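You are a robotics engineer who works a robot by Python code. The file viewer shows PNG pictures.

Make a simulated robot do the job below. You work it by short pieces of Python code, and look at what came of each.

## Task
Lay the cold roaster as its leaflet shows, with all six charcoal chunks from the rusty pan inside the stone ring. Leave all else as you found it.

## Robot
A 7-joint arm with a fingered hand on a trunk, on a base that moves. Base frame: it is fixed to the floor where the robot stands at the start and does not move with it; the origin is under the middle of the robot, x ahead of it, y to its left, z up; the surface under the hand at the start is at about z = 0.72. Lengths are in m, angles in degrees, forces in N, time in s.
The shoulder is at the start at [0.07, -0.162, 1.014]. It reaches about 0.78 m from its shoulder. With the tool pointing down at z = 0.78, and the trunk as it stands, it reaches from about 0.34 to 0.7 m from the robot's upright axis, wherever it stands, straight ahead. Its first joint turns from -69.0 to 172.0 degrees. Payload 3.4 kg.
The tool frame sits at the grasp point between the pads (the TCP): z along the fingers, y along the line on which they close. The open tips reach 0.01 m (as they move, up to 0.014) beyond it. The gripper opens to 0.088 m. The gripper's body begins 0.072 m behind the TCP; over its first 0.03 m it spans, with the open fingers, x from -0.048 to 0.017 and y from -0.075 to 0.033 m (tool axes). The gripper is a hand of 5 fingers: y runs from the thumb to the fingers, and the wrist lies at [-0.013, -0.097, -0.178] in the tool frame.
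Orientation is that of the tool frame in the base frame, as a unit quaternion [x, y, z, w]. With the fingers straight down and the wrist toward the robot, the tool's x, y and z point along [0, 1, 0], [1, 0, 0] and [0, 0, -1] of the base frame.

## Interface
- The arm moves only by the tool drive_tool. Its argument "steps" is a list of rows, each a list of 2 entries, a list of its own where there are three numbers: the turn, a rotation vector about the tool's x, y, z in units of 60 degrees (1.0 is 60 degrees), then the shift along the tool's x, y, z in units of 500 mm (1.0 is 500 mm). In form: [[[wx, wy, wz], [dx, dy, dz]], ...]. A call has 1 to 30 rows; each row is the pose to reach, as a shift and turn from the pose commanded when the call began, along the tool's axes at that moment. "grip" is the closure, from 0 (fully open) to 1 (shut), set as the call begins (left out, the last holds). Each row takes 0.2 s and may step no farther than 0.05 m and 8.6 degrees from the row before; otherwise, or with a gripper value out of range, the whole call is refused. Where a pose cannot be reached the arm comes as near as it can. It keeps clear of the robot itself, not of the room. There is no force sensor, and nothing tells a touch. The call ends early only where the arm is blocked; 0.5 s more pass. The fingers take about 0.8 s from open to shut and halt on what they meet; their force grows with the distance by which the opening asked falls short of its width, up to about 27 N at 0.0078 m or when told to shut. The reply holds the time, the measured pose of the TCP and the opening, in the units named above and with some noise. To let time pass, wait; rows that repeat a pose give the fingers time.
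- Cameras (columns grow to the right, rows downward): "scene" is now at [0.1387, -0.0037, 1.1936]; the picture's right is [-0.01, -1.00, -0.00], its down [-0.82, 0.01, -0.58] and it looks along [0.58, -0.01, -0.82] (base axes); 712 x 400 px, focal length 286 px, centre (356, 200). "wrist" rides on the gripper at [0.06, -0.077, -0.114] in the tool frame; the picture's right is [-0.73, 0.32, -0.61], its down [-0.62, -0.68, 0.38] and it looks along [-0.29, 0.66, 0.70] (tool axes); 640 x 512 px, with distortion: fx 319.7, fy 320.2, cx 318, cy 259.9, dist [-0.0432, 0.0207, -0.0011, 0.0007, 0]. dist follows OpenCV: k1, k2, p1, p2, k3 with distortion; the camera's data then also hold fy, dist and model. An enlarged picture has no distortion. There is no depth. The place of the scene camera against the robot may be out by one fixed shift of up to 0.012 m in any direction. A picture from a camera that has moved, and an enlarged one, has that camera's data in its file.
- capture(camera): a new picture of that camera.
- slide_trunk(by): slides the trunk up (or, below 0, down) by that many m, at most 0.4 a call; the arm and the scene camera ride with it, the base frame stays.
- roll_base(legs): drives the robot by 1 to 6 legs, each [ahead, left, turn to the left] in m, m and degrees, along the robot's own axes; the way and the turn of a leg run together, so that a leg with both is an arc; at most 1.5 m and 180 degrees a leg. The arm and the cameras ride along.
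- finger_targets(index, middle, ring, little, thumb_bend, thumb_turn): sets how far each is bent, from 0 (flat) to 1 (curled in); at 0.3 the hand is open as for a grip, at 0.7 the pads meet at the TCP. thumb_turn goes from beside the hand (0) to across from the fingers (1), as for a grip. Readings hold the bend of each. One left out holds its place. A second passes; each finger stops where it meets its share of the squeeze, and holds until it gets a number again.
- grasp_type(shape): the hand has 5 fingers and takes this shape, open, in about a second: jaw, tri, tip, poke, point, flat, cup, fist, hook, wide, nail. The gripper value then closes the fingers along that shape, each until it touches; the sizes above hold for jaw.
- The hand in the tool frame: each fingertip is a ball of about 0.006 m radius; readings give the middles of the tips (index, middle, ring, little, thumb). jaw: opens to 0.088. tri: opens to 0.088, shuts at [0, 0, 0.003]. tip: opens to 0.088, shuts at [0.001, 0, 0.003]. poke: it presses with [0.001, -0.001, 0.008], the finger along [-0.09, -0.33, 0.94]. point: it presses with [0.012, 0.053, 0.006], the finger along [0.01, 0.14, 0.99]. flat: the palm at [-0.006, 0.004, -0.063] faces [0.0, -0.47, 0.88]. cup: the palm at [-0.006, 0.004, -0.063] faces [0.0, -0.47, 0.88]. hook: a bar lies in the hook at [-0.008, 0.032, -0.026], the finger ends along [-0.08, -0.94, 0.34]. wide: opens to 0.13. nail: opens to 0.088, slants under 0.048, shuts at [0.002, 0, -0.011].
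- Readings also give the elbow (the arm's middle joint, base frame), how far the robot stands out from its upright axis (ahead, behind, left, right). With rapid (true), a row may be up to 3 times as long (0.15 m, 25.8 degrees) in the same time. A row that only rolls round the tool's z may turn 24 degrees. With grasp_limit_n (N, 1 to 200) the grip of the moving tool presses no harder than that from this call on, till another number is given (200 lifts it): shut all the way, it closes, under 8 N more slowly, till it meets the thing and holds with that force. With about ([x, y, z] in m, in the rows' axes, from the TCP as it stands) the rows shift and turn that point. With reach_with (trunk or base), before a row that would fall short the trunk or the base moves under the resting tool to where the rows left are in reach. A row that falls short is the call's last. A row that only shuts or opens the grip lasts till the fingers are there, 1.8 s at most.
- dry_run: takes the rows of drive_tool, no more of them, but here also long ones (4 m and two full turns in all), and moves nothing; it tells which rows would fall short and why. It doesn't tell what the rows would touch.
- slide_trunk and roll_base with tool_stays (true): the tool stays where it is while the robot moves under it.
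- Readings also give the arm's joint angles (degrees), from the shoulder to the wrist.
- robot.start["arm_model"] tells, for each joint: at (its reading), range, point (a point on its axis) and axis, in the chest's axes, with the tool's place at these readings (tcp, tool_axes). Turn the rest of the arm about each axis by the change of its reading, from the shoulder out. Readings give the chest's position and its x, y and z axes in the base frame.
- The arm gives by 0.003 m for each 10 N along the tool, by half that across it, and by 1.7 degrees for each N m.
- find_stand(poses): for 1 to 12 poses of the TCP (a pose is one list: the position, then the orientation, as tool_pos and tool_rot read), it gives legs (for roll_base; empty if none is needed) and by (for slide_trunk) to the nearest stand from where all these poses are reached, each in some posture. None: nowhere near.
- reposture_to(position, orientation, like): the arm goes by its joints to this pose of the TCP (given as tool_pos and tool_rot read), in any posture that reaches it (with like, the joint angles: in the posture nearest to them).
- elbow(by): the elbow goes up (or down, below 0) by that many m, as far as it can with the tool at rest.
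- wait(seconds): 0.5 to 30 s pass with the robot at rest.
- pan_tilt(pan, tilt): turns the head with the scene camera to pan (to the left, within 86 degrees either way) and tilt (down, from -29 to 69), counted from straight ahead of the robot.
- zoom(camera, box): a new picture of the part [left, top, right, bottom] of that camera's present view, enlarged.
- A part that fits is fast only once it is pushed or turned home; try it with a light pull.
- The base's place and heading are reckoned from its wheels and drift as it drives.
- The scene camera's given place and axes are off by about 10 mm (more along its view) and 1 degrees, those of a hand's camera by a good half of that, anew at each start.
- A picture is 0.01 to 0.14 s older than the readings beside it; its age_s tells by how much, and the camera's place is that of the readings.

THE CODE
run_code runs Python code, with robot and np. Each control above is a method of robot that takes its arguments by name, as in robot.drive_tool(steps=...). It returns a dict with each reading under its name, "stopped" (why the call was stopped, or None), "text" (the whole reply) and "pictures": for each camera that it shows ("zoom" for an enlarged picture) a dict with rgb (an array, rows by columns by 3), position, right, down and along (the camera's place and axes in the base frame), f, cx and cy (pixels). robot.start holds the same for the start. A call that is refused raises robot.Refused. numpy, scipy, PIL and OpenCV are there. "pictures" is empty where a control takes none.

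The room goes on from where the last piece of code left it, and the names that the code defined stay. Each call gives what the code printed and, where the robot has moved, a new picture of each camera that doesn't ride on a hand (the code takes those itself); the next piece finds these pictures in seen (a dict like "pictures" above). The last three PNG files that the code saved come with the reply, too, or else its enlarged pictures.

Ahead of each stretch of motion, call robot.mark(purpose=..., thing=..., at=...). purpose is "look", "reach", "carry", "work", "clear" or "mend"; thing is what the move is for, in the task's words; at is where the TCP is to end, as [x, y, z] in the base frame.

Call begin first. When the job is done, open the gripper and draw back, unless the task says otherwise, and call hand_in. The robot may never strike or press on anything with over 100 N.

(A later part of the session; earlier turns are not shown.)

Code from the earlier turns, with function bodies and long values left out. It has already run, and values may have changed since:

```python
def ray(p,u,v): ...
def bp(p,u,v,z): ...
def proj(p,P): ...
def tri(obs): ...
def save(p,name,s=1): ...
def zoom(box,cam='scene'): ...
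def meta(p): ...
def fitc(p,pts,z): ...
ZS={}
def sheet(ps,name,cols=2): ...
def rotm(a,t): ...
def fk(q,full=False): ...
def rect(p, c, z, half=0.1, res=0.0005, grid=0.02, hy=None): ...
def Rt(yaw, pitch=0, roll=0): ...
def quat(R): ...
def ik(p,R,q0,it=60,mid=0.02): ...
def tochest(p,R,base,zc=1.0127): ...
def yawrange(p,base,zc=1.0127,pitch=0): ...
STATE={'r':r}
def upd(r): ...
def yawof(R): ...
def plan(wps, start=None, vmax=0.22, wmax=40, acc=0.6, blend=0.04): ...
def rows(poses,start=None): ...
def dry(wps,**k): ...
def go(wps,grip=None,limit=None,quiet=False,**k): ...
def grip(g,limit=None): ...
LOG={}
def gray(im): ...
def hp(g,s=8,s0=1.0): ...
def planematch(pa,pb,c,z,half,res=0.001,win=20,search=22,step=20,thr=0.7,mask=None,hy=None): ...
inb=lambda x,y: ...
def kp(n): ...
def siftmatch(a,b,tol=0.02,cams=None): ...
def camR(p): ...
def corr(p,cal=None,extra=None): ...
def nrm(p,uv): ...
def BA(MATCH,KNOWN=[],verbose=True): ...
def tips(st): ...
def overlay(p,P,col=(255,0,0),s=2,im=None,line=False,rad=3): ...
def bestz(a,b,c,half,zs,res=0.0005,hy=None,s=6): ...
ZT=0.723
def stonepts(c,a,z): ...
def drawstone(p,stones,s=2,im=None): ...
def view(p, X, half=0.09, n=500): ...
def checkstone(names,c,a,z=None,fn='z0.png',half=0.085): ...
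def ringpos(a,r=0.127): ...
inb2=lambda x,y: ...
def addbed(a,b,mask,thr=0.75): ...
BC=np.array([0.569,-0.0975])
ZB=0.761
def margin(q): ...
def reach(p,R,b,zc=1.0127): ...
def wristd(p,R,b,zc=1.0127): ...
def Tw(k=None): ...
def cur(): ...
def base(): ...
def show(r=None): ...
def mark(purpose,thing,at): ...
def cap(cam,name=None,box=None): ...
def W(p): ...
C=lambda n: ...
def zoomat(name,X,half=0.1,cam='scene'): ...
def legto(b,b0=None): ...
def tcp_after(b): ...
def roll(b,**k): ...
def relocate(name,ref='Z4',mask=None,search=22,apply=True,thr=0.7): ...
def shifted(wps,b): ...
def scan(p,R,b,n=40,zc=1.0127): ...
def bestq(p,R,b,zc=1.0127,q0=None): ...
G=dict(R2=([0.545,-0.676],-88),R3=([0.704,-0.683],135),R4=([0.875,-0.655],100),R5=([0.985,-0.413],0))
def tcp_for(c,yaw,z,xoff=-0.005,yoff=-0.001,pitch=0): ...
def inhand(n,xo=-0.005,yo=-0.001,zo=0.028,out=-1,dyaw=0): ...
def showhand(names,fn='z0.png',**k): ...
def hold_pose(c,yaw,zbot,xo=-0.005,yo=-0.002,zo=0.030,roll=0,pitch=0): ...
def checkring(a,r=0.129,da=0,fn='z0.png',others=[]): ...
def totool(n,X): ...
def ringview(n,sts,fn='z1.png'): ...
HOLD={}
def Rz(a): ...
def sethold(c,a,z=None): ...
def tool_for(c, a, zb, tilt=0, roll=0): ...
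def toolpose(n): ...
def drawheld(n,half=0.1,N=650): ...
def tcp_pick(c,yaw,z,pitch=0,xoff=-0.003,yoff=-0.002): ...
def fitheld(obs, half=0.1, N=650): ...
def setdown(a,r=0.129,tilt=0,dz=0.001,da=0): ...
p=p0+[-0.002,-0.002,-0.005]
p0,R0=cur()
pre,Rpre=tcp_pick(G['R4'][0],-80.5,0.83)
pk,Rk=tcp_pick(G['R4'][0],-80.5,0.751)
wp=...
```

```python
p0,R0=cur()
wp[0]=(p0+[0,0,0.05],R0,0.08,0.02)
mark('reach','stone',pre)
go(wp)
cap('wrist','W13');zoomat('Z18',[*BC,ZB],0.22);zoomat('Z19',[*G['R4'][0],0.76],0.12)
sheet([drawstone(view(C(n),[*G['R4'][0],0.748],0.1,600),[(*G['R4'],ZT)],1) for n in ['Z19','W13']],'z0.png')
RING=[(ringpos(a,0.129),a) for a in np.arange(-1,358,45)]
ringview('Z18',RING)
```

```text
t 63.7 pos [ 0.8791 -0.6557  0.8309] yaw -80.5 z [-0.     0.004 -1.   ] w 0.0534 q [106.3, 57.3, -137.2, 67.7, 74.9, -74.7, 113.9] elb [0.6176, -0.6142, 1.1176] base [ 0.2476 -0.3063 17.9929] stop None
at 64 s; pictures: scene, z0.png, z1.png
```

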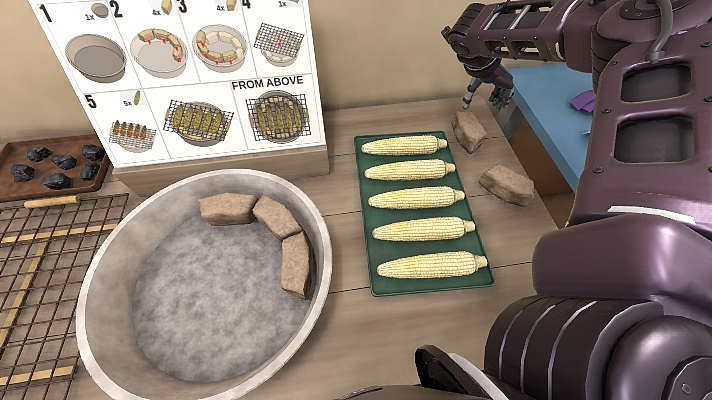

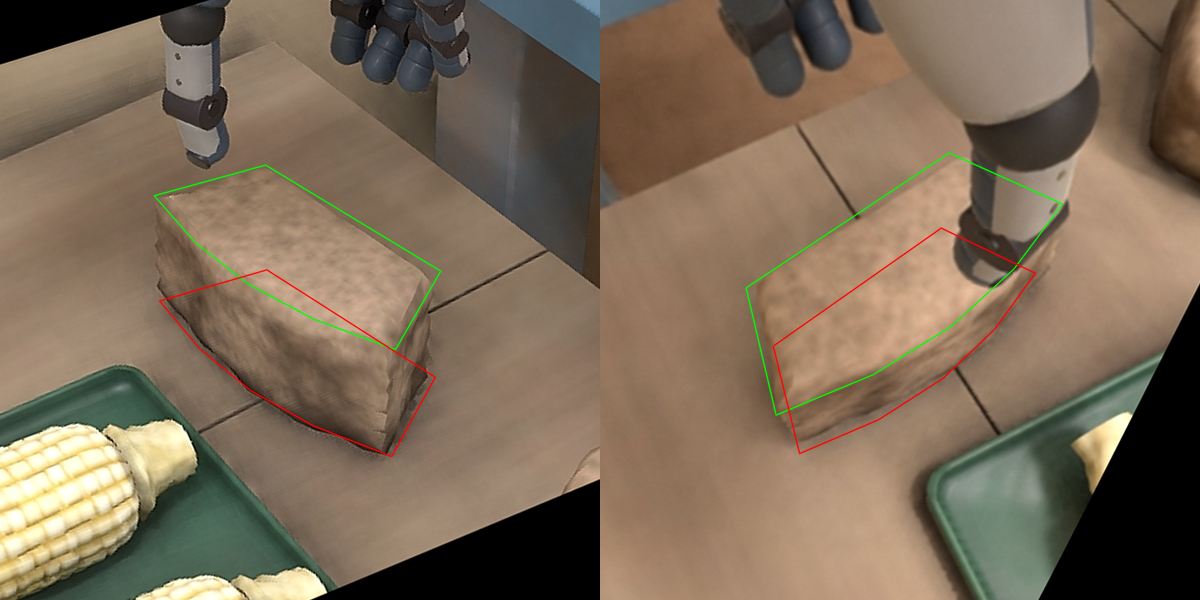

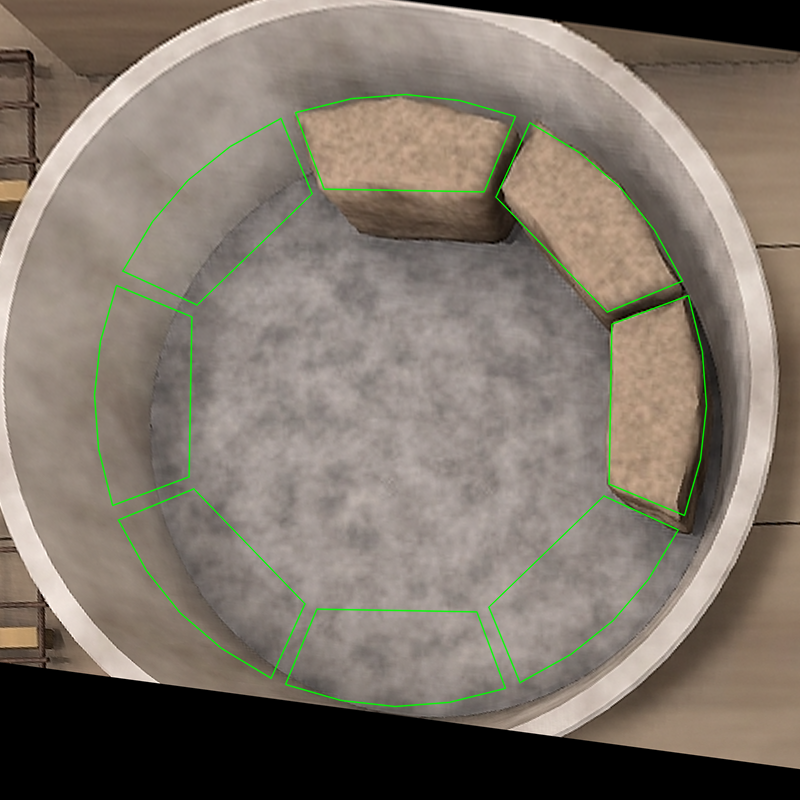

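```python
c4=[0.872,-0.652]
pk,Rk=tcp_pick(c4,-80.5,0.751,xoff=-0.002)
mark('reach','stone',pk)
go([(pk+[0,0,0.04],Rk,0.09,0.02),(pk,Rk,0.06)],grip=0.15)
grip(1.0);sethold(c4,99.5)
p0,R0=cur()
wp=[(p0+[0,0,0.05],R0,0.07,0.025),(p0+[-0.05,0.04,0.125],Rt(-62),None,0.04),([0.74,-0.45,0.895],Rt(10))]
t=dry(wp)
mark('carry','stone',[*ringpos(-136),0.79])
if 'every row' in t: go(wp)
print(STATE['r']['fingertips'])
cap('wrist','W14');save(drawheld('W14'),'z0.png')
tasks=dict(p135=([*ringpos(-136),0.79],44),R3t=([0.704,-0.683,0.75],-45),p180=([*ringpos(179),0.79],-1))
for b in [(0.1,-0.25,0),(0.09,-0.27,10),(0.08,-0.27,18),(0.11,-0.3,10),(0.06,-0.3,18)]:
    print(b,{k:(int(bestq(p,Rt(y),b,1.083)[0]),int(bestq(np.add(p,[0,0,0.1]),Rt(y),b,1.083)[0]),round(float(wristd(p,Rt(y),b,1.083)),3)) for k,(p,y) in tasks.items()})
```

```text
t 65.2 pos [ 0.8731 -0.6535  0.7475] yaw -80.4 z [-0.004  0.002 -1.   ] w 0.0725 q [89.4, 55.4, -128.3, 61.9, 70.7, -68.7, 118.0] elb [0.6261, -0.6084, 1.0642] base [ 0.2476 -0.3063 17.9929] stop None
t 67.1 pos [ 0.8731 -0.6531  0.7479] yaw -80.4 z [-0.002 -0.    -1.   ] w 0.0378 q [89.5, 55.5, -128.3, 62.0, 70.7, -68.6, 118.0] elb [0.6261, -0.6084, 1.0642] base [ 0.2476 -0.3063 17.9929] stop None
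[[0.0041, 0.0288, 0.0026], [-0.0089, 0.029, 0.0035], [-0.0235, 0.0283, 0.0], [-0.0365, 0.0342, -0.009], [-0.0002, -0.0262, 0.0033]] [0.49, 0.5, 0.5, 0.46, 0.55, 1.0]
hold [-0.0009 -0.0013  0.0249]
17 every row is in reach
fingertips at the last pose, as now bent (base frame): [[0.77, -0.443, 0.891], [0.772, -0.455, 0.891], [0.774, -0.469, 0.894], [0.782, -0.481, 0.905], [0.716, -0.456, 0.891]]
t 70.9 pos [ 0.7388 -0.4498  0.8954] yaw 10.2 z [ 0.005 -0.009 -1.   ] w 0.0369 q [119.5, 83.0, -124.5, 133.2, 54.9, -66.1, 66.0] elb [0.5184, -0.7048, 1.1028] base [ 0.2476 -0.3063 17.9929] stop None
[[0.0041, 0.0288, 0.0026], [-0.0082, 0.0285, 0.0038], [-0.0235, 0.0283, 0.0], [-0.0365, 0.0342, -0.009], [-0.0002, -0.0262, 0.0033]]
(0.1, -0.25, 0) {'p135': (17, 12, 0.31), 'R3t': (33, 25, 0.528), 'p180': (3, 6, 0.369)}
(0.09, -0.27, 10) {'p135': (14, 9, 0.3), 'R3t': (32, 22, 0.511), 'p180': (7, 11, 0.366)}
(0.08, -0.27, 18) {'p135': (11, 5, 0.285), 'R3t': (34, 21, 0.51), 'p180': (11, 16, 0.349)}
(0.11, -0.3, 10) {'p135': (15, 10, 0.302), 'R3t': (27, 18, 0.482), 'p180': (3, 6, 0.384)}
(0.06, -0.3, 18) {'p135': (18, 13, 0.316), 'R3t': (32, 20, 0.515), 'p180': (11, 15, 0.383)}
at 71 s; pictures: scene, z0.png
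```

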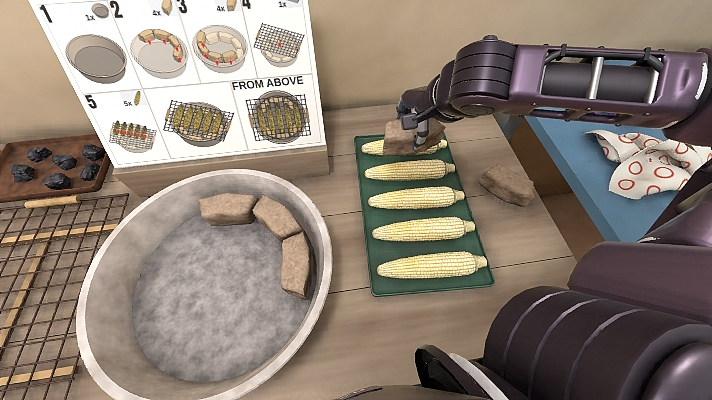

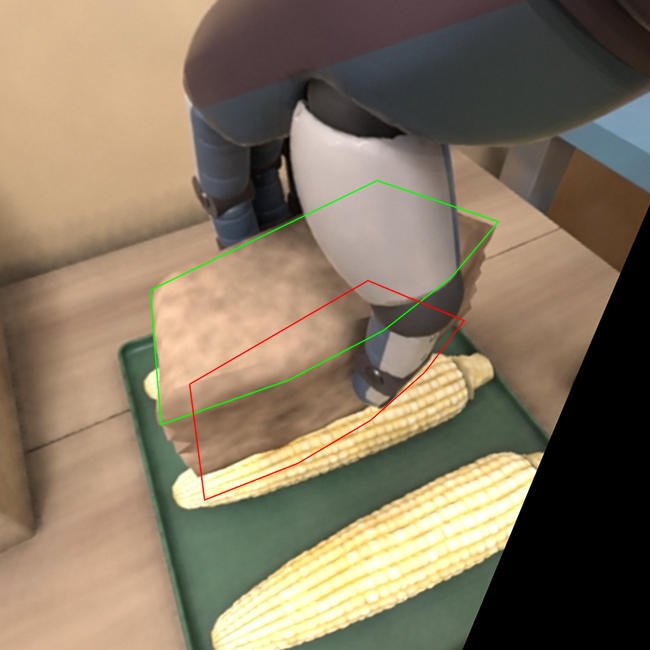

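```python
HOLD['t']=np.array([-0.001,0.0015,0.0255])
mark('carry','stone',[*ringpos(-136),0.85])
roll((0.06,-0.30,18))
upd(robot.pan_tilt(pan=-15,tilt=52))
inb3=lambda x,y:np.hypot(x-BC[0],y-BC[1])<0.095 or (np.hypot(x-BC[0],y-BC[1])<0.135 and y>-0.12 and x<0.62)
zoomat('Z20',[*BC,ZB],0.22);relocate('Z20',mask=inb3);relocate('Z20',search=6,mask=inb3)
pp,Rp=tool_for(ringpos(-136,0.123),-136,0.822)
wp=[(pp+[0.01,-0.03,0.045],Rt(40),None,0.03),(pp,Rp,0.1)]
t=dry(wp+[(pp-[0,0,0.06],Rp)])
if 'every row' in t:
    go(wp);print(STATE['r']['fingertips'])
    cap('wrist','W15');zoomat('Z21',[*ringpos(-136),0.83],0.13)
    sheet([drawheld(n) for n in ['Z21','W15']],'z0.png')
```

```text
t 72.8 pos [ 0.5567 -0.4467  0.8956] yaw 9.8 z [ 0.005 -0.007 -1.   ] w 0.0369 q [119.5, 83.0, -124.5, 133.2, 54.9, -66.2, 66.1] elb [0.3344, -0.6983, 1.1046] base [ 0.0644 -0.2928 17.9929] stop None
reloc n 247 shift [-0.0004 -0.0002] deg -0.020457870599896826 res 5.493202204220893e-05
reloc n 244 shift [-0. -0.] deg 0.0007186735191619417 res 3.5645865107338144e-05
12 every row is in reach
fingertips at the last pose, as now bent (base frame): [[0.496, -0.159, 0.783], [0.507, -0.169, 0.784], [0.518, -0.18, 0.786], [0.53, -0.185, 0.797], [0.462, -0.201, 0.783]]
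t 76.6 pos [ 0.4786 -0.1806  0.8456] yaw 44.3 z [-0.002 -0.004 -1.   ] w 0.0365 q [100.8, 33.7, -117.2, 129.2, 43.3, -59.9, 86.4] elb [0.4836, -0.4915, 1.1249] base [ 0.0637 -0.2928 17.9731] stop None
[[0.0038, 0.0285, 0.0031], [-0.0096, 0.0274, 0.0034], [-0.024, 0.0276, 0.0], [-0.0365, 0.0342, -0.009], [0.0022, -0.0265, 0.0029]]
at 77 s; pictures: scene, z0.png
```

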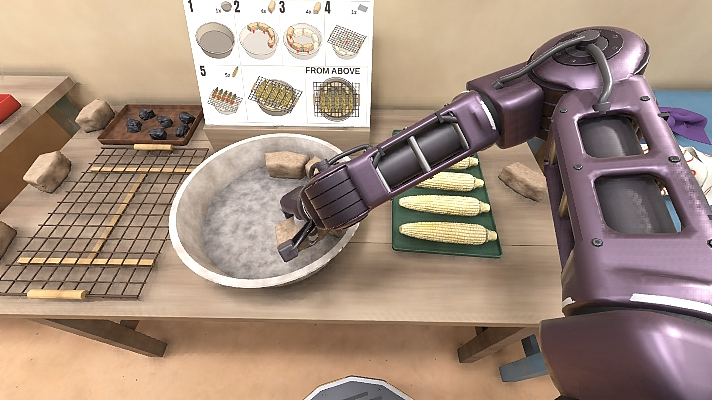

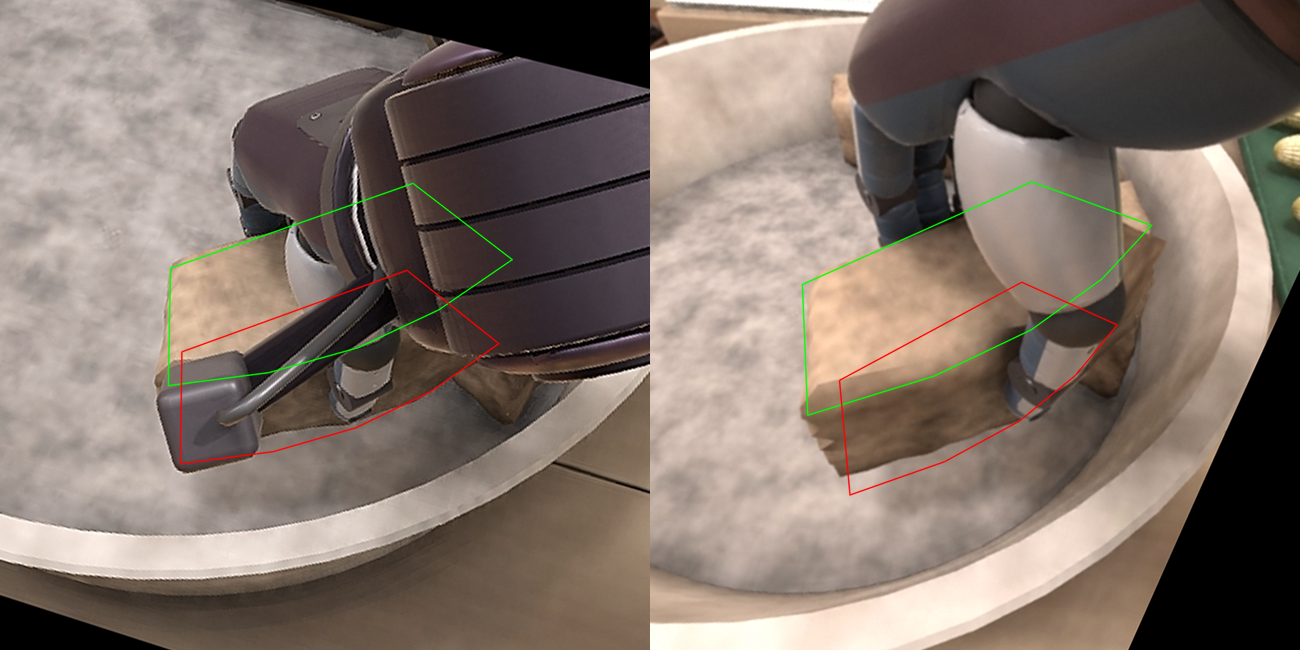

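```python
fitheld([('W15',6,1,152,410),('W15',6,0,188,476),('W15',0,1,163,277),('W15',2,1,514,241),('Z21',0,1,174,263),('Z21',6,1,156,382)])
sheet([drawheld(n) for n in ['Z21','W15']],'z1.png')
p,R=tool_for(ringpos(-136,0.128),-136,ZB+0.001);print(p,yawof(R),R[:,2])
```

```text
d tool [-0.0008  0.0003 -0.0005] rot [ 0.7595  2.0408 -5.252 ] rms 0.5547071849442896
[ 0.4752 -0.1862  0.7871] 49.338186096576884 [-0.0327 -0.0182 -0.9993]
at 77 s; pictures: z1.png
```

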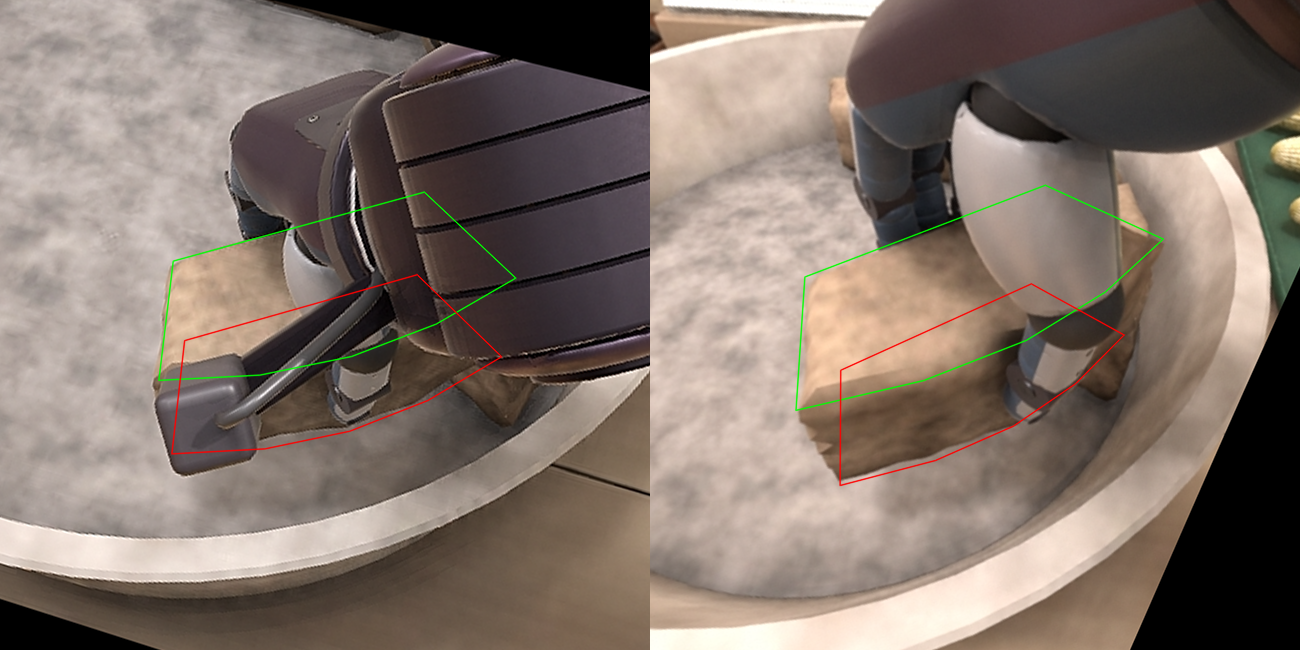

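```python
setdown(-136,0.1275,tilt=4,dz=0.002)
checkring(-136)
```

```text
t 78.4 pos [ 0.4768 -0.1865  0.7899] yaw 49.2 z [-0.073 -0.06  -0.995] w 0.0363 q [95.7, 32.7, -121.3, 122.7, 43.2, -51.7, 79.6] elb [0.4891, -0.4844, 1.0989] base [ 0.0637 -0.2928 17.9731] stop None
aim [ 0.4768 -0.1846  0.7881] [[0.0046, 0.0287, 0.0031], [-0.0084, 0.0289, 0.004], [-0.0226, 0.028, -0.0006], [-0.0365, 0.0342, -0.009], [0.0001, -0.0256, 0.0021]]
at 78 s; pictures: scene, z0.png
```

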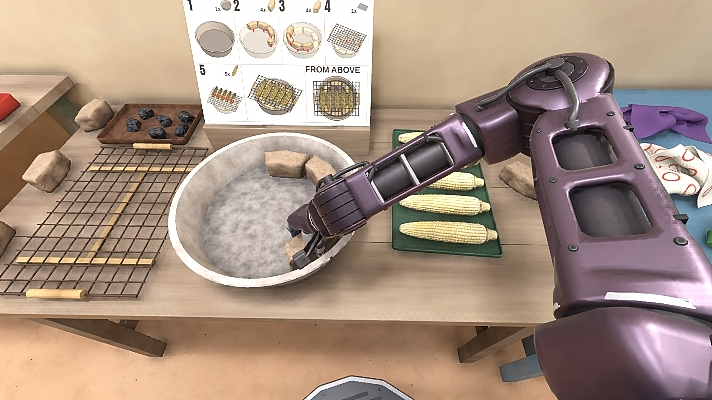

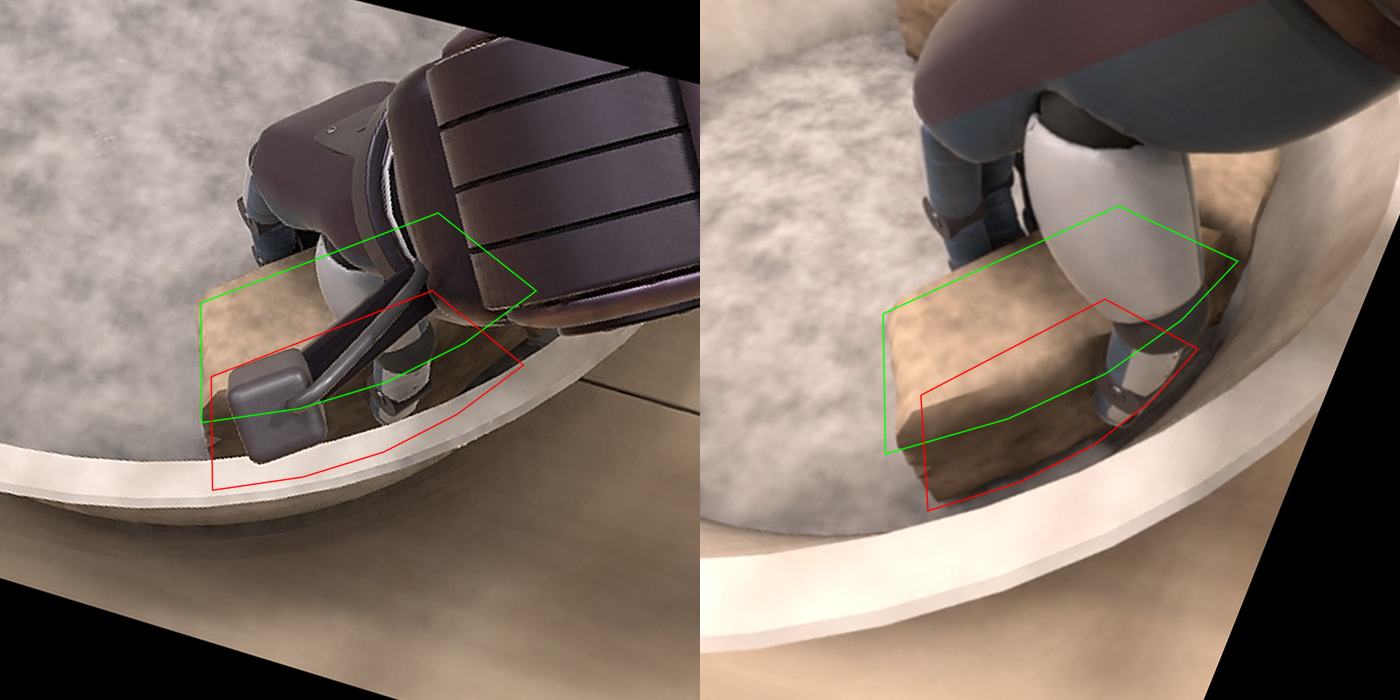

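```python
def release(g=0.38,inward=None,up=0.001):
    p0,R0=cur();d=np.r_[BC-p0[:2],0];d=d/np.linalg.norm(d)*(0.001 if inward is None else inward)
    upd(robot.drive_tool(steps=rows([(p0+d*0.5+[0,0,up/2],R0),(p0+d+[0,0,up],R0),(p0+d+[0,0,up],R0)]),grip=g));show()
p0,R0=cur()
G['R3']=([0.7035,-0.682],135)
pre,Rpre=tcp_pick(G['R3'][0],-45,0.83)
wp=[(p0+[0.002,0.002,0.055],R0,0.09,0.02),([0.50,-0.24,0.89],Rt(35),None,0.05),(pre+[-0.02,0.05,0.04],Rt(-38),None,0.04),(pre,Rpre)]
t=dry(wp+[(pre-[0,0,0.08],Rpre)])
mark('clear','stone',wp[1][0])
release()
if 'every row' in t:
    mark('reach','stone',pre)
    go(wp)
    cap('wrist','W16');zoomat('Z22',[*BC,ZB],0.22);zoomat('Z23',[*G['R3'][0],0.76],0.12)
    sheet([drawstone(view(C(n),[*G['R3'][0],0.748],0.1,600),[(*G['R3'],ZT)],1) for n in ['Z23','W16']],'z0.png')
    ringview('Z22',RING)
```

```text
20 every row is in reach
fingertips at the last pose, as now bent (base frame): [[0.73, -0.7, 0.747], [0.72, -0.709, 0.747], [0.709, -0.719, 0.751], [0.704, -0.732, 0.761], [0.687, -0.664, 0.748]]
t 80.0 pos [ 0.477  -0.1854  0.79  ] yaw 49.3 z [-0.076 -0.061 -0.995] w 0.0542 q [95.7, 32.4, -121.2, 122.4, 43.7, -51.5, 79.3] elb [0.489, -0.4856, 1.0986] base [ 0.0637 -0.2928 17.9731] stop None
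t 84.2 pos [ 0.7062 -0.6824  0.8331] yaw -45.2 z [-0.006 -0.002 -1.   ] w 0.055 q [101.1, 71.8, -121.9, 73.2, 61.2, -58.1, 78.9] elb [0.3832, -0.6642, 1.0949] base [ 0.0637 -0.2928 17.9731] stop None
at 84 s; pictures: scene, z0.png, z1.png
```

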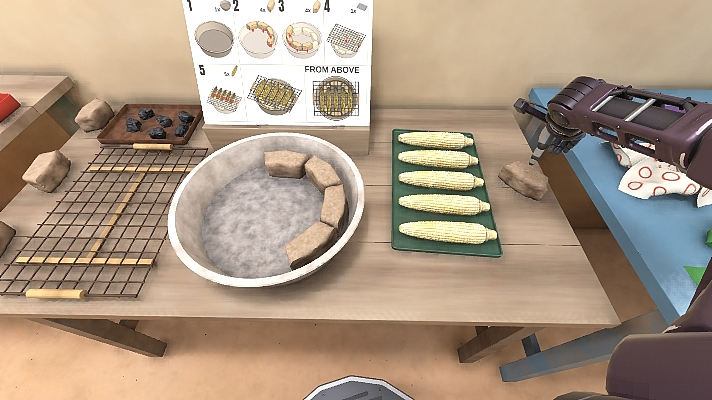

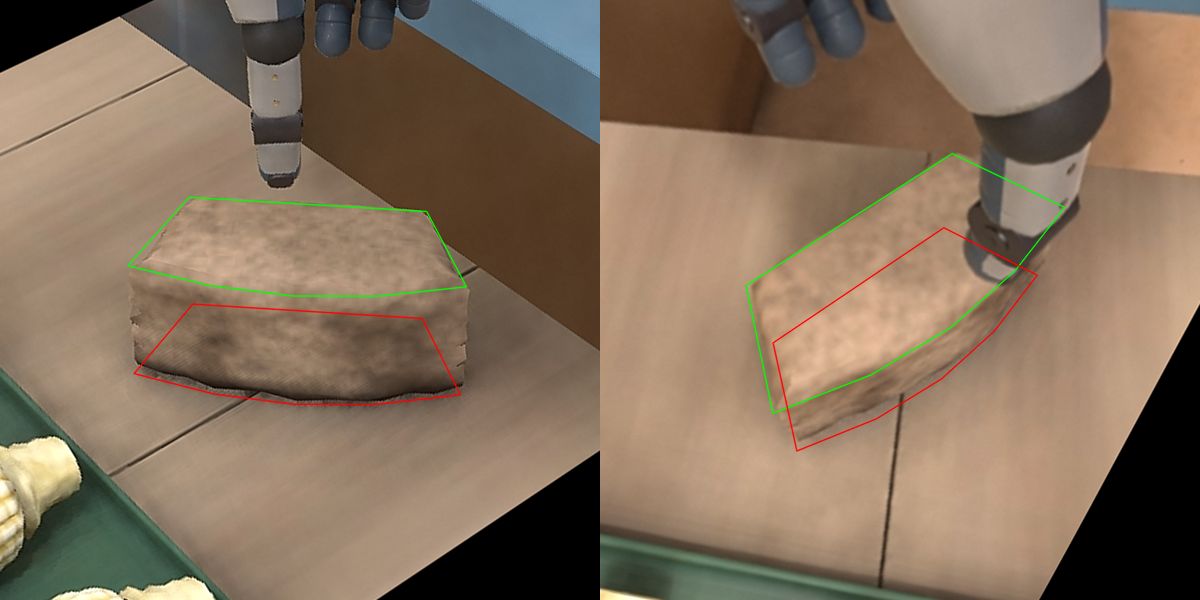

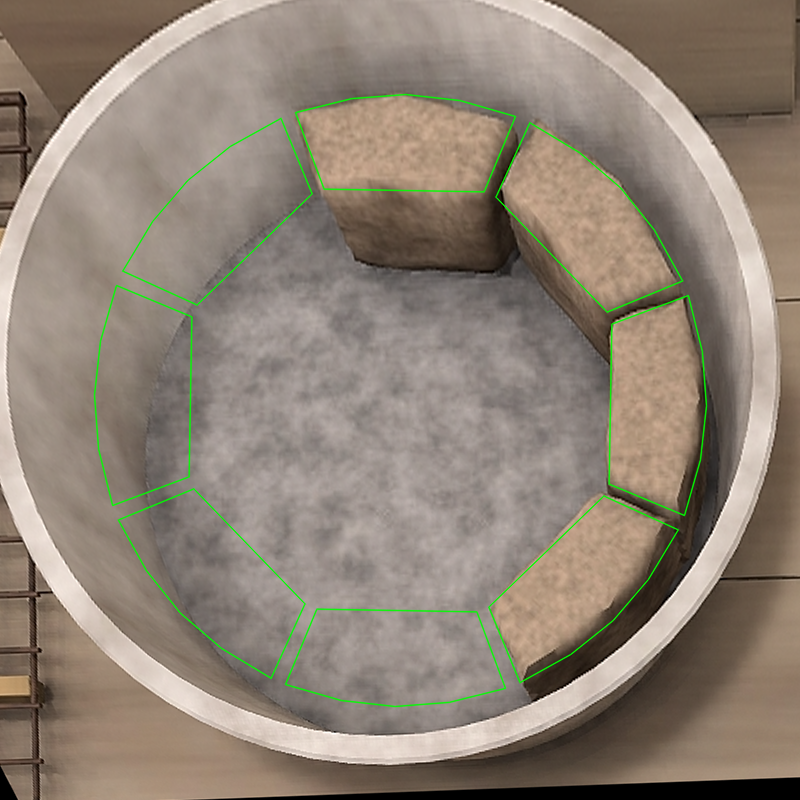

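```python
def pickstone(c,a,yaw,pitch=0,z=0.752,g=0.15,xoff=-0.002):
    pk,Rk=tcp_pick(c,yaw,z,pitch,xoff=xoff)
    mark('reach','stone',pk)
    go([(pk+[0,0,0.04],Rk,0.09,0.02),(pk,Rk,0.06)],grip=g)
    grip(1.0);sethold(c,a)
    ft=np.array(STATE['r']['fingertips']);ym=(ft[:2,1].mean()+ft[4,1])/2;print('mid y',ym)
    return ym
ym=pickstone([0.7045,-0.6835],135,-45)
HOLD['t'][1]=ym
p0,R0=cur()
pp,Rp=tool_for(ringpos(179,0.123),179,0.822)
wp=[(p0+[0,0,0.05],R0,0.07,0.025),(p0+[-0.04,0.05,0.135],Rt(-40),None,0.05),([0.52,-0.30,0.895],Rt(-8),None,0.05),(pp+[0.005,-0.025,0.045],Rt(-1),None,0.03),(pp,Rp,0.1)]
t=dry(wp+[(pp-[0.005,0,0.06],Rp)])
if 'every row' in t:
    mark('carry','stone',pp)
    go(wp);print(STATE['r']['fingertips'])
    cap('wrist','W17');zoomat('Z24',[*ringpos(179),0.83],0.13)
    sheet([drawheld(n) for n in ['Z24','W17']],'z0.png')
```

```text
t 85.7 pos [ 0.7041 -0.6855  0.7505] yaw -45.2 z [ 0.004  0.002 -1.   ] w 0.0732 q [87.0, 66.9, -122.1, 65.9, 59.2, -46.0, 87.2] elb [0.4034, -0.6458, 1.0631] base [ 0.0637 -0.2928 17.9731] stop None
t 87.7 pos [ 0.7037 -0.6853  0.7509] yaw -45.1 z [ 0.004  0.002 -1.   ] w 0.0364 q [87.0, 67.0, -122.1, 66.0, 59.2, -46.0, 87.1] elb [0.4034, -0.6458, 1.0631] base [ 0.0637 -0.2928 17.9731] stop None
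[[0.0045, 0.027, 0.0026], [-0.0091, 0.028, 0.0026], [-0.0228, 0.028, -0.0002], [-0.0358, 0.0332, -0.0101], [0.0004, -0.0263, 0.0029]] [0.51, 0.5, 0.51, 0.47, 0.55, 1.0]
hold [ 0.0017 -0.0007  0.0279]
mid y 0.0005999999999999998
25 every row is in reach
fingertips at the last pose, as now bent (base frame): [[0.473, -0.091, 0.785], [0.473, -0.105, 0.785], [0.474, -0.119, 0.788], [0.478, -0.131, 0.798], [0.419, -0.095, 0.785]]
t 93.4 pos [ 0.4499 -0.0935  0.8456] yaw -1.1 z [-0.001  0.001 -1.   ] w 0.035 q [107.9, -2.6, -119.7, 111.0, 68.0, -80.8, 137.0] elb [0.4547, -0.3014, 1.1666] base [ 0.0637 -0.2928 17.9731] stop None
[[0.0045, 0.027, 0.0026], [-0.0094, 0.0267, 0.0046], [-0.0228, 0.028, -0.0002], [-0.0352, 0.028, -0.0092], [0.0004, -0.0263, 0.0029]]
at 93 s; pictures: scene, z0.png
```

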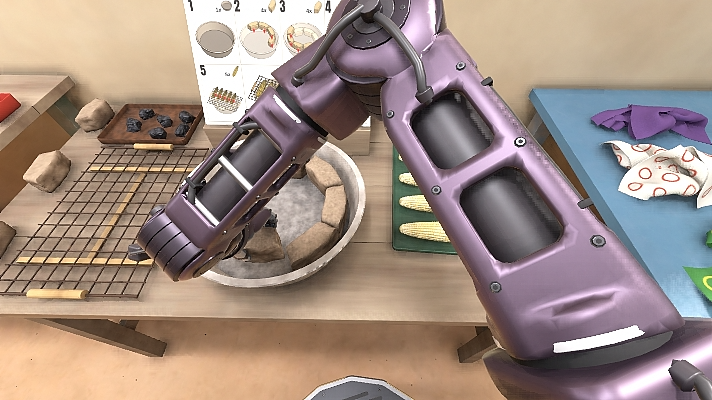

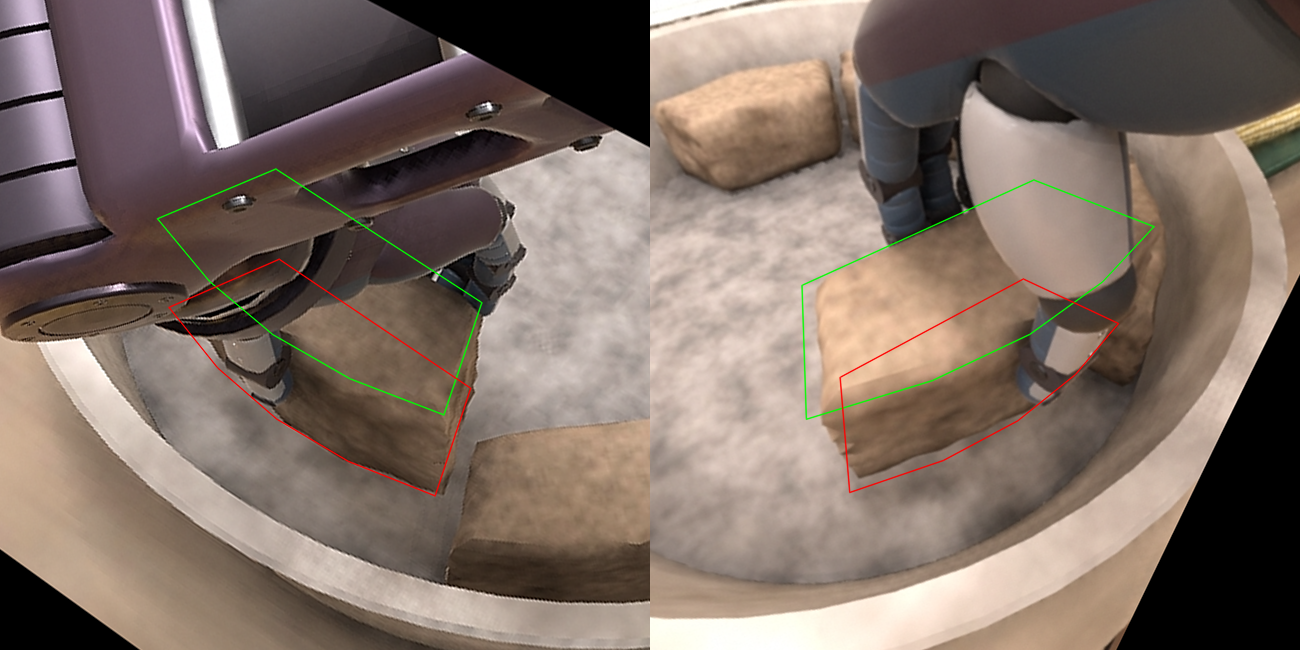

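```python
fitheld([('W17',6,1,171,414),('W17',6,0,209,479),('W17',0,1,174,284),('W17',2,1,514,232),('Z24',2,0,445,493),('Z24',1,1,483,315),('Z24',2,1,452,420)])
sheet([drawheld(n) for n in ['Z24','W17']],'z1.png')
p,R=tool_for(ringpos(179,0.128),179,ZB+0.001,tilt=3);print(p,yawof(R),R[:,2])
t=dry([(p,R)])
if 'every row' in t:
    setdown(179,0.128,tilt=3,dz=0.001)
    checkring(179)
```

```text
d tool [-0.0038  0.0004 -0.0006] rot [ 0.538   1.3953 -0.5647] rms 0.9002763843036266
[ 0.4421 -0.0936  0.7894] -0.5411857777738894 [-0.075   0.0143 -0.9971]
3 every row is in reach
fingertips at the last pose, as now bent (base frame): [[0.47, -0.091, 0.786], [0.47, -0.105, 0.785], [0.471, -0.119, 0.789], [0.473, -0.131, 0.799], [0.417, -0.095, 0.79]]
t 94.9 pos [ 0.4402 -0.0954  0.7944] yaw -0.7 z [-0.069  0.013 -0.998] w 0.035 q [98.8, -1.8, -121.1, 108.7, 61.9, -79.7, 137.3] elb [0.4626, -0.3041, 1.1168] base [ 0.0637 -0.2928 17.9731] stop None
aim [ 0.4421 -0.0936  0.7894] [[0.0045, 0.027, 0.0026], [-0.01, 0.0273, 0.0035], [-0.0236, 0.0268, -0.0004], [-0.0341, 0.0279, -0.0106], [0.0004, -0.0263, 0.0029]]
at 95 s; pictures: scene, z1.png, z0.png
```

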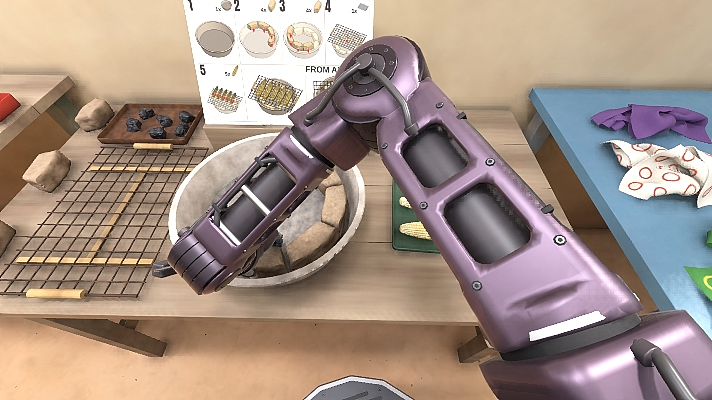

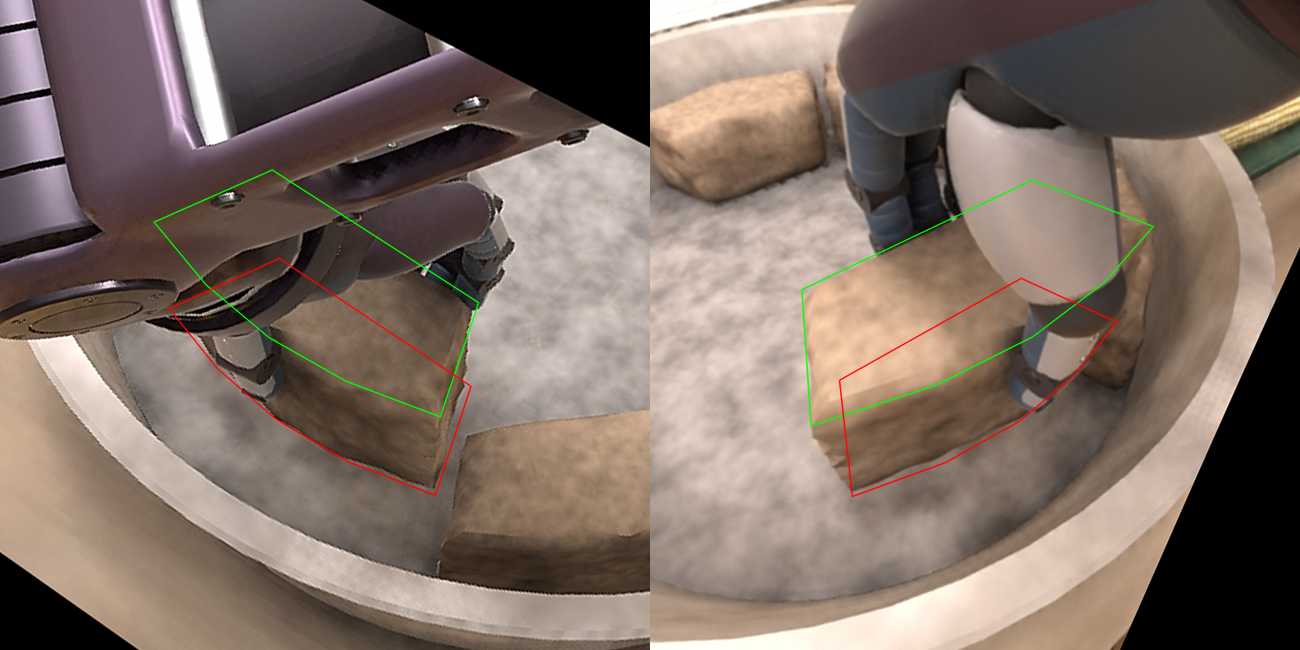

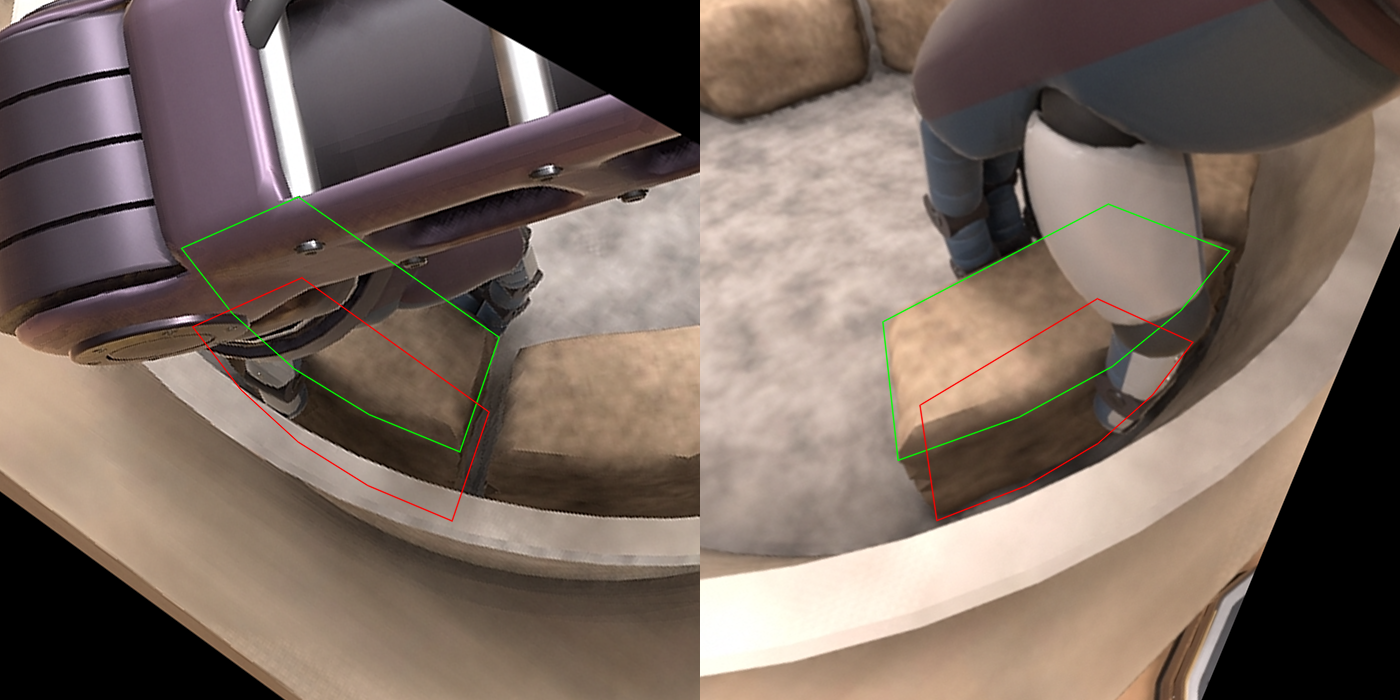

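```python
p0,R0=cur()
mark('clear','stone',[0.47,-0.2,0.92])
release(up=0.0)
p0,R0=cur()
wp=[(p0+[0.003,0,0.055],R0,0.09,0.02),([0.47,-0.17,0.90],Rt(25),None,0.04),([0.50,-0.27,0.92],Rt(50))]
t=dry(wp)
if 'every row' in t: go(wp)
zoomat('Z25',[*BC,ZB],0.22);ringview('Z25',RING)
G.update(L1=([0.47,0.505],100),L2=([0.672,0.51],-80),L3=([0.895,0.53],92))
for k in ['L1','L2','L3']: LOG['B'+k]=dict(ZS[k],cam='scene')
sheet([drawstone(view(C('B'+k),[*G[k][0],0.748],0.09),[(*G[k],ZT)],1) for k in ['L1','L2','L3']],'z0.png',3)
print('foot',[bp(C('S0'),u,v,0) for u,v in [(228,317),(226,329),(213,329)]],bp(C('S3'),390/2,665/2,0))
print('foot R',[bp(C('Z5'),u/2,v/2,0) for u,v in [(698,727),(725,762),(755,748)]])
print('edge',[bp(C('S2'),u,v,ZT) for u,v in [(15,331),(250,325),(711,308)]])
```

```text
t 96.3 pos [ 0.4409 -0.0947  0.7917] yaw -0.7 z [-0.071  0.012 -0.997] w 0.0549 q [98.5, -1.8, -121.2, 108.5, 61.8, -79.6, 137.1] elb [0.4666, -0.3015, 1.116] base [ 0.0638 -0.2928 17.9731] stop None
11 every row is in reach
fingertips at the last pose, as now bent (base frame): [[0.522, -0.242, 0.916], [0.533, -0.251, 0.916], [0.543, -0.26, 0.918], [0.553, -0.267, 0.929], [0.482, -0.296, 0.916]]
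t 99.0 pos [ 0.5004 -0.2729  0.9221] yaw 50.2 z [-0.008  0.007 -1.   ] w 0.0569 q [122.6, 54.8, -125.4, 134.1, 66.1, -46.5, 57.2] elb [0.4228, -0.6049, 1.1765] base [ 0.0637 -0.2928 17.9731] stop None
foot [array([0.4307, 0.4884, 0.    ]), array([0.3863, 0.4861, 0.    ]), array([0.3876, 0.5365, 0.    ])] [0.3901 0.4866 0.    ]
foot R [array([ 0.4543, -0.6864,  0.    ]), array([ 0.4095, -0.6894,  0.    ]), array([ 0.4099, -0.7297,  0.    ])]
edge [array([0.3473, 0.5597, 0.723 ]), array([0.352 , 0.1694, 0.723 ]), array([ 0.3709, -0.6429,  0.723 ])]
at 99 s; pictures: scene, z1.png, z0.png
```

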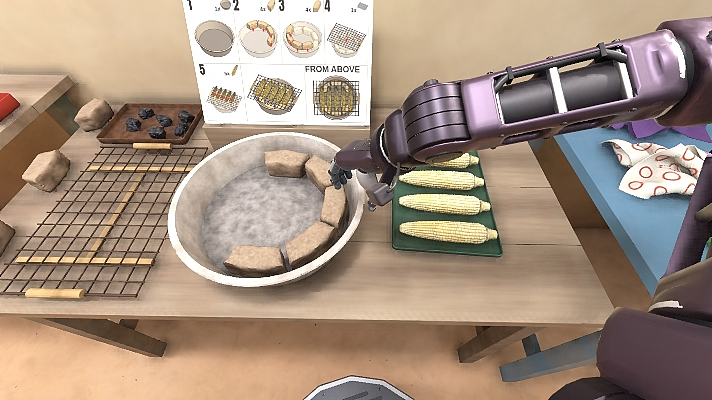

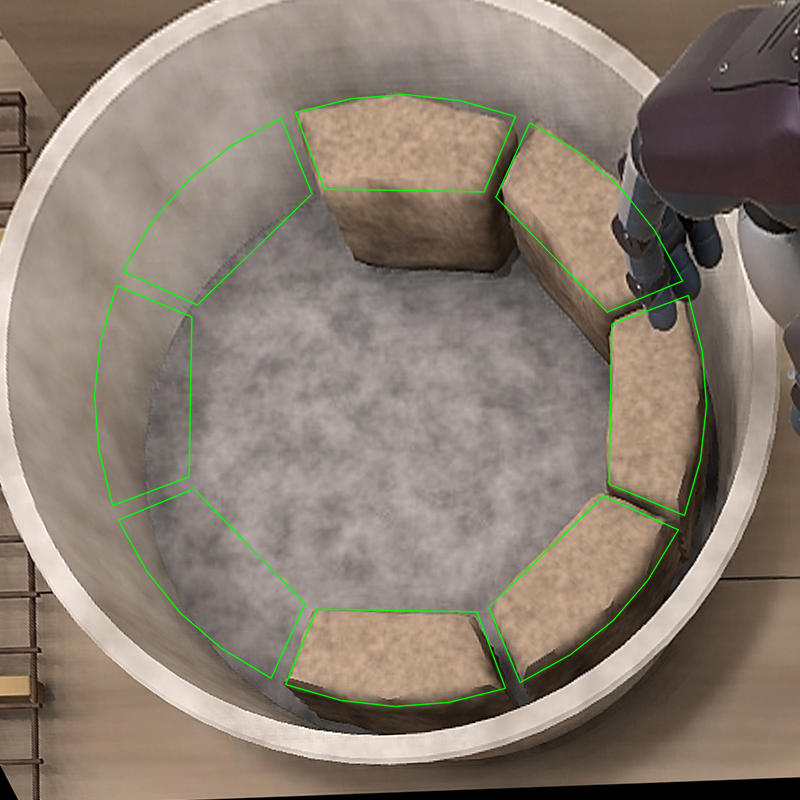

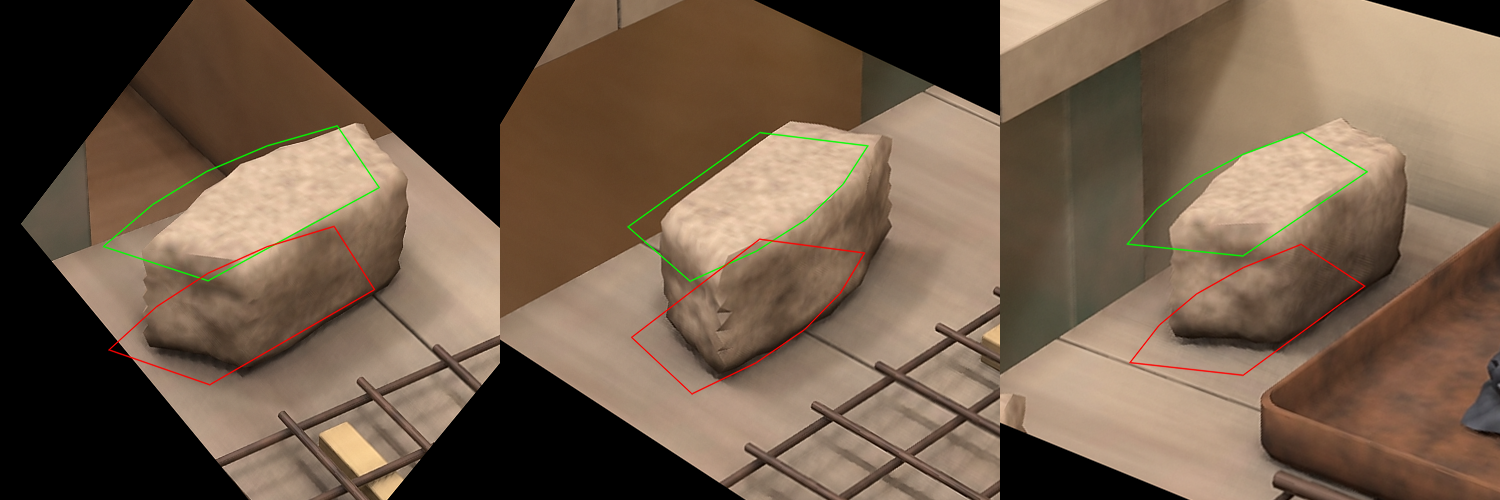

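```python
G.update(L1=([0.484,0.505],100),L2=([0.69,0.514],-80),L3=([0.922,0.538],92))
CH=[bp(C('ZL'),u/2,v/2,0.742) for u,v in [(745,133),(712,167),(815,150),(805,187),(885,137),(880,178)]];print(np.array(CH))
def ev(tasks,b,zc):
    return {k:(int(bestq(p,R,b,zc)[0]),int(bestq(np.add(p,[0,0,0.11]),R,b,zc)[0]),round(float(wristd(p,R,b,zc)),2)) for k,(p,R) in tasks.items()}
T1=dict(L1=([*G['L1'][0],0.75],Rt(100,15)),L2=([*G['L2'][0],0.75],Rt(100)),p134t=([*ringpos(134),0.79],Rt(-46,-3)),p89f=([*ringpos(89),0.79],Rt(89,17)),p44f=([*ringpos(44),0.79],Rt(44,17)))
for b in [(0.12,0.33,15),(0.13,0.32,25),(0.11,0.38,15),(0.16,0.28,30)]:
    print(b,round(np.hypot(b[0]-0.386,b[1]-0.486),3),ev(T1,b,1.083))
T2=dict(L3=([*G['L3'][0],0.75],Rt(92,15)),L2=T1['L2'],L1=T1['L1'],p44f=T1['p44f'],p89f=T1['p89f'],ch=([*CH[0][:2],0.74],Rt(60)),mid=([*BC,0.78],Rt(45)))
for b in [(0.30,0.19,45),(0.28,0.2,55),(0.32,0.19,40)]:
    print(b,round(np.hypot(b[0]-0.386,b[1]-0.486),3),ev(T2,b,1.083))
A,t=Tw()
def fs(poses): return robot.find_stand(poses=[[float(v) for v in A.T@(np.array(p)-t)]+quat(A.T@R) for p,R in poses])
r=fs([T2['L3']]);print(r['text'],base())
```

```text
[[0.9357 0.3881 0.742 ]
 [0.8805 0.4    0.742 ]
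 [0.9066 0.3164 0.742 ]
 [0.8492 0.3102 0.742 ]
 [0.9276 0.2579 0.742 ]
 [0.862  0.2487 0.742 ]]
(0.12, 0.33, 15) 0.308 {'L1': (37, 27, 0.39), 'L2': (24, 23, 0.56), 'p134t': (5, -99, 0.26), 'p89f': (8, 2, 0.49), 'p44f': (-99, 28, 0.48)}
(0.13, 0.32, 25) 0.305 {'L1': (29, 19, 0.36), 'L2': (34, 30, 0.53), 'p134t': (2, -99, 0.24), 'p89f': (9, 3, 0.48), 'p44f': (13, 31, 0.47)}
(0.11, 0.38, 15) 0.296 {'L1': (34, 23, 0.38), 'L2': (25, 22, 0.55), 'p134t': (14, 9, 0.3), 'p89f': (-99, -99, 0.53), 'p44f': (4, 19, 0.52)}
(0.16, 0.28, 30) 0.306 {'L1': (26, 15, 0.35), 'L2': (39, 35, 0.51), 'p134t': (-99, -99, 0.2), 'p89f': (16, 10, 0.43), 'p44f': (21, 22, 0.43)}
(0.3, 0.19, 45) 0.308 {'L3': (-99, 31, 0.58), 'L2': (45, 38, 0.42), 'L1': (17, 6, 0.31), 'p44f': (1, -99, 0.31), 'p89f': (3, -99, 0.31), 'ch': (49, 39, 0.5), 'mid': (-99, -99, 0.33)}
(0.28, 0.2, 55) 0.305 {'L3': (12, 32, 0.57), 'L2': (41, 33, 0.4), 'L1': (11, -99, 0.29), 'p44f': (1, -99, 0.34), 'p89f': (-99, -99, 0.35), 'ch': (52, 39, 0.5), 'mid': (-99, -99, 0.37)}
(0.32, 0.19, 40) 0.303 {'L3': (-99, 35, 0.58), 'L2': (44, 39, 0.42), 'L1': (20, 8, 0.32), 'p44f': (5, -99, 0.29), 'p89f': (7, -99, 0.29), 'ch': (49, 40, 0.49), 'mid': (-99, -99, 0.32)}
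legs: None
by: None [ 0.0637 -0.2928 17.9731]
at 99 s; pictures: scene
```

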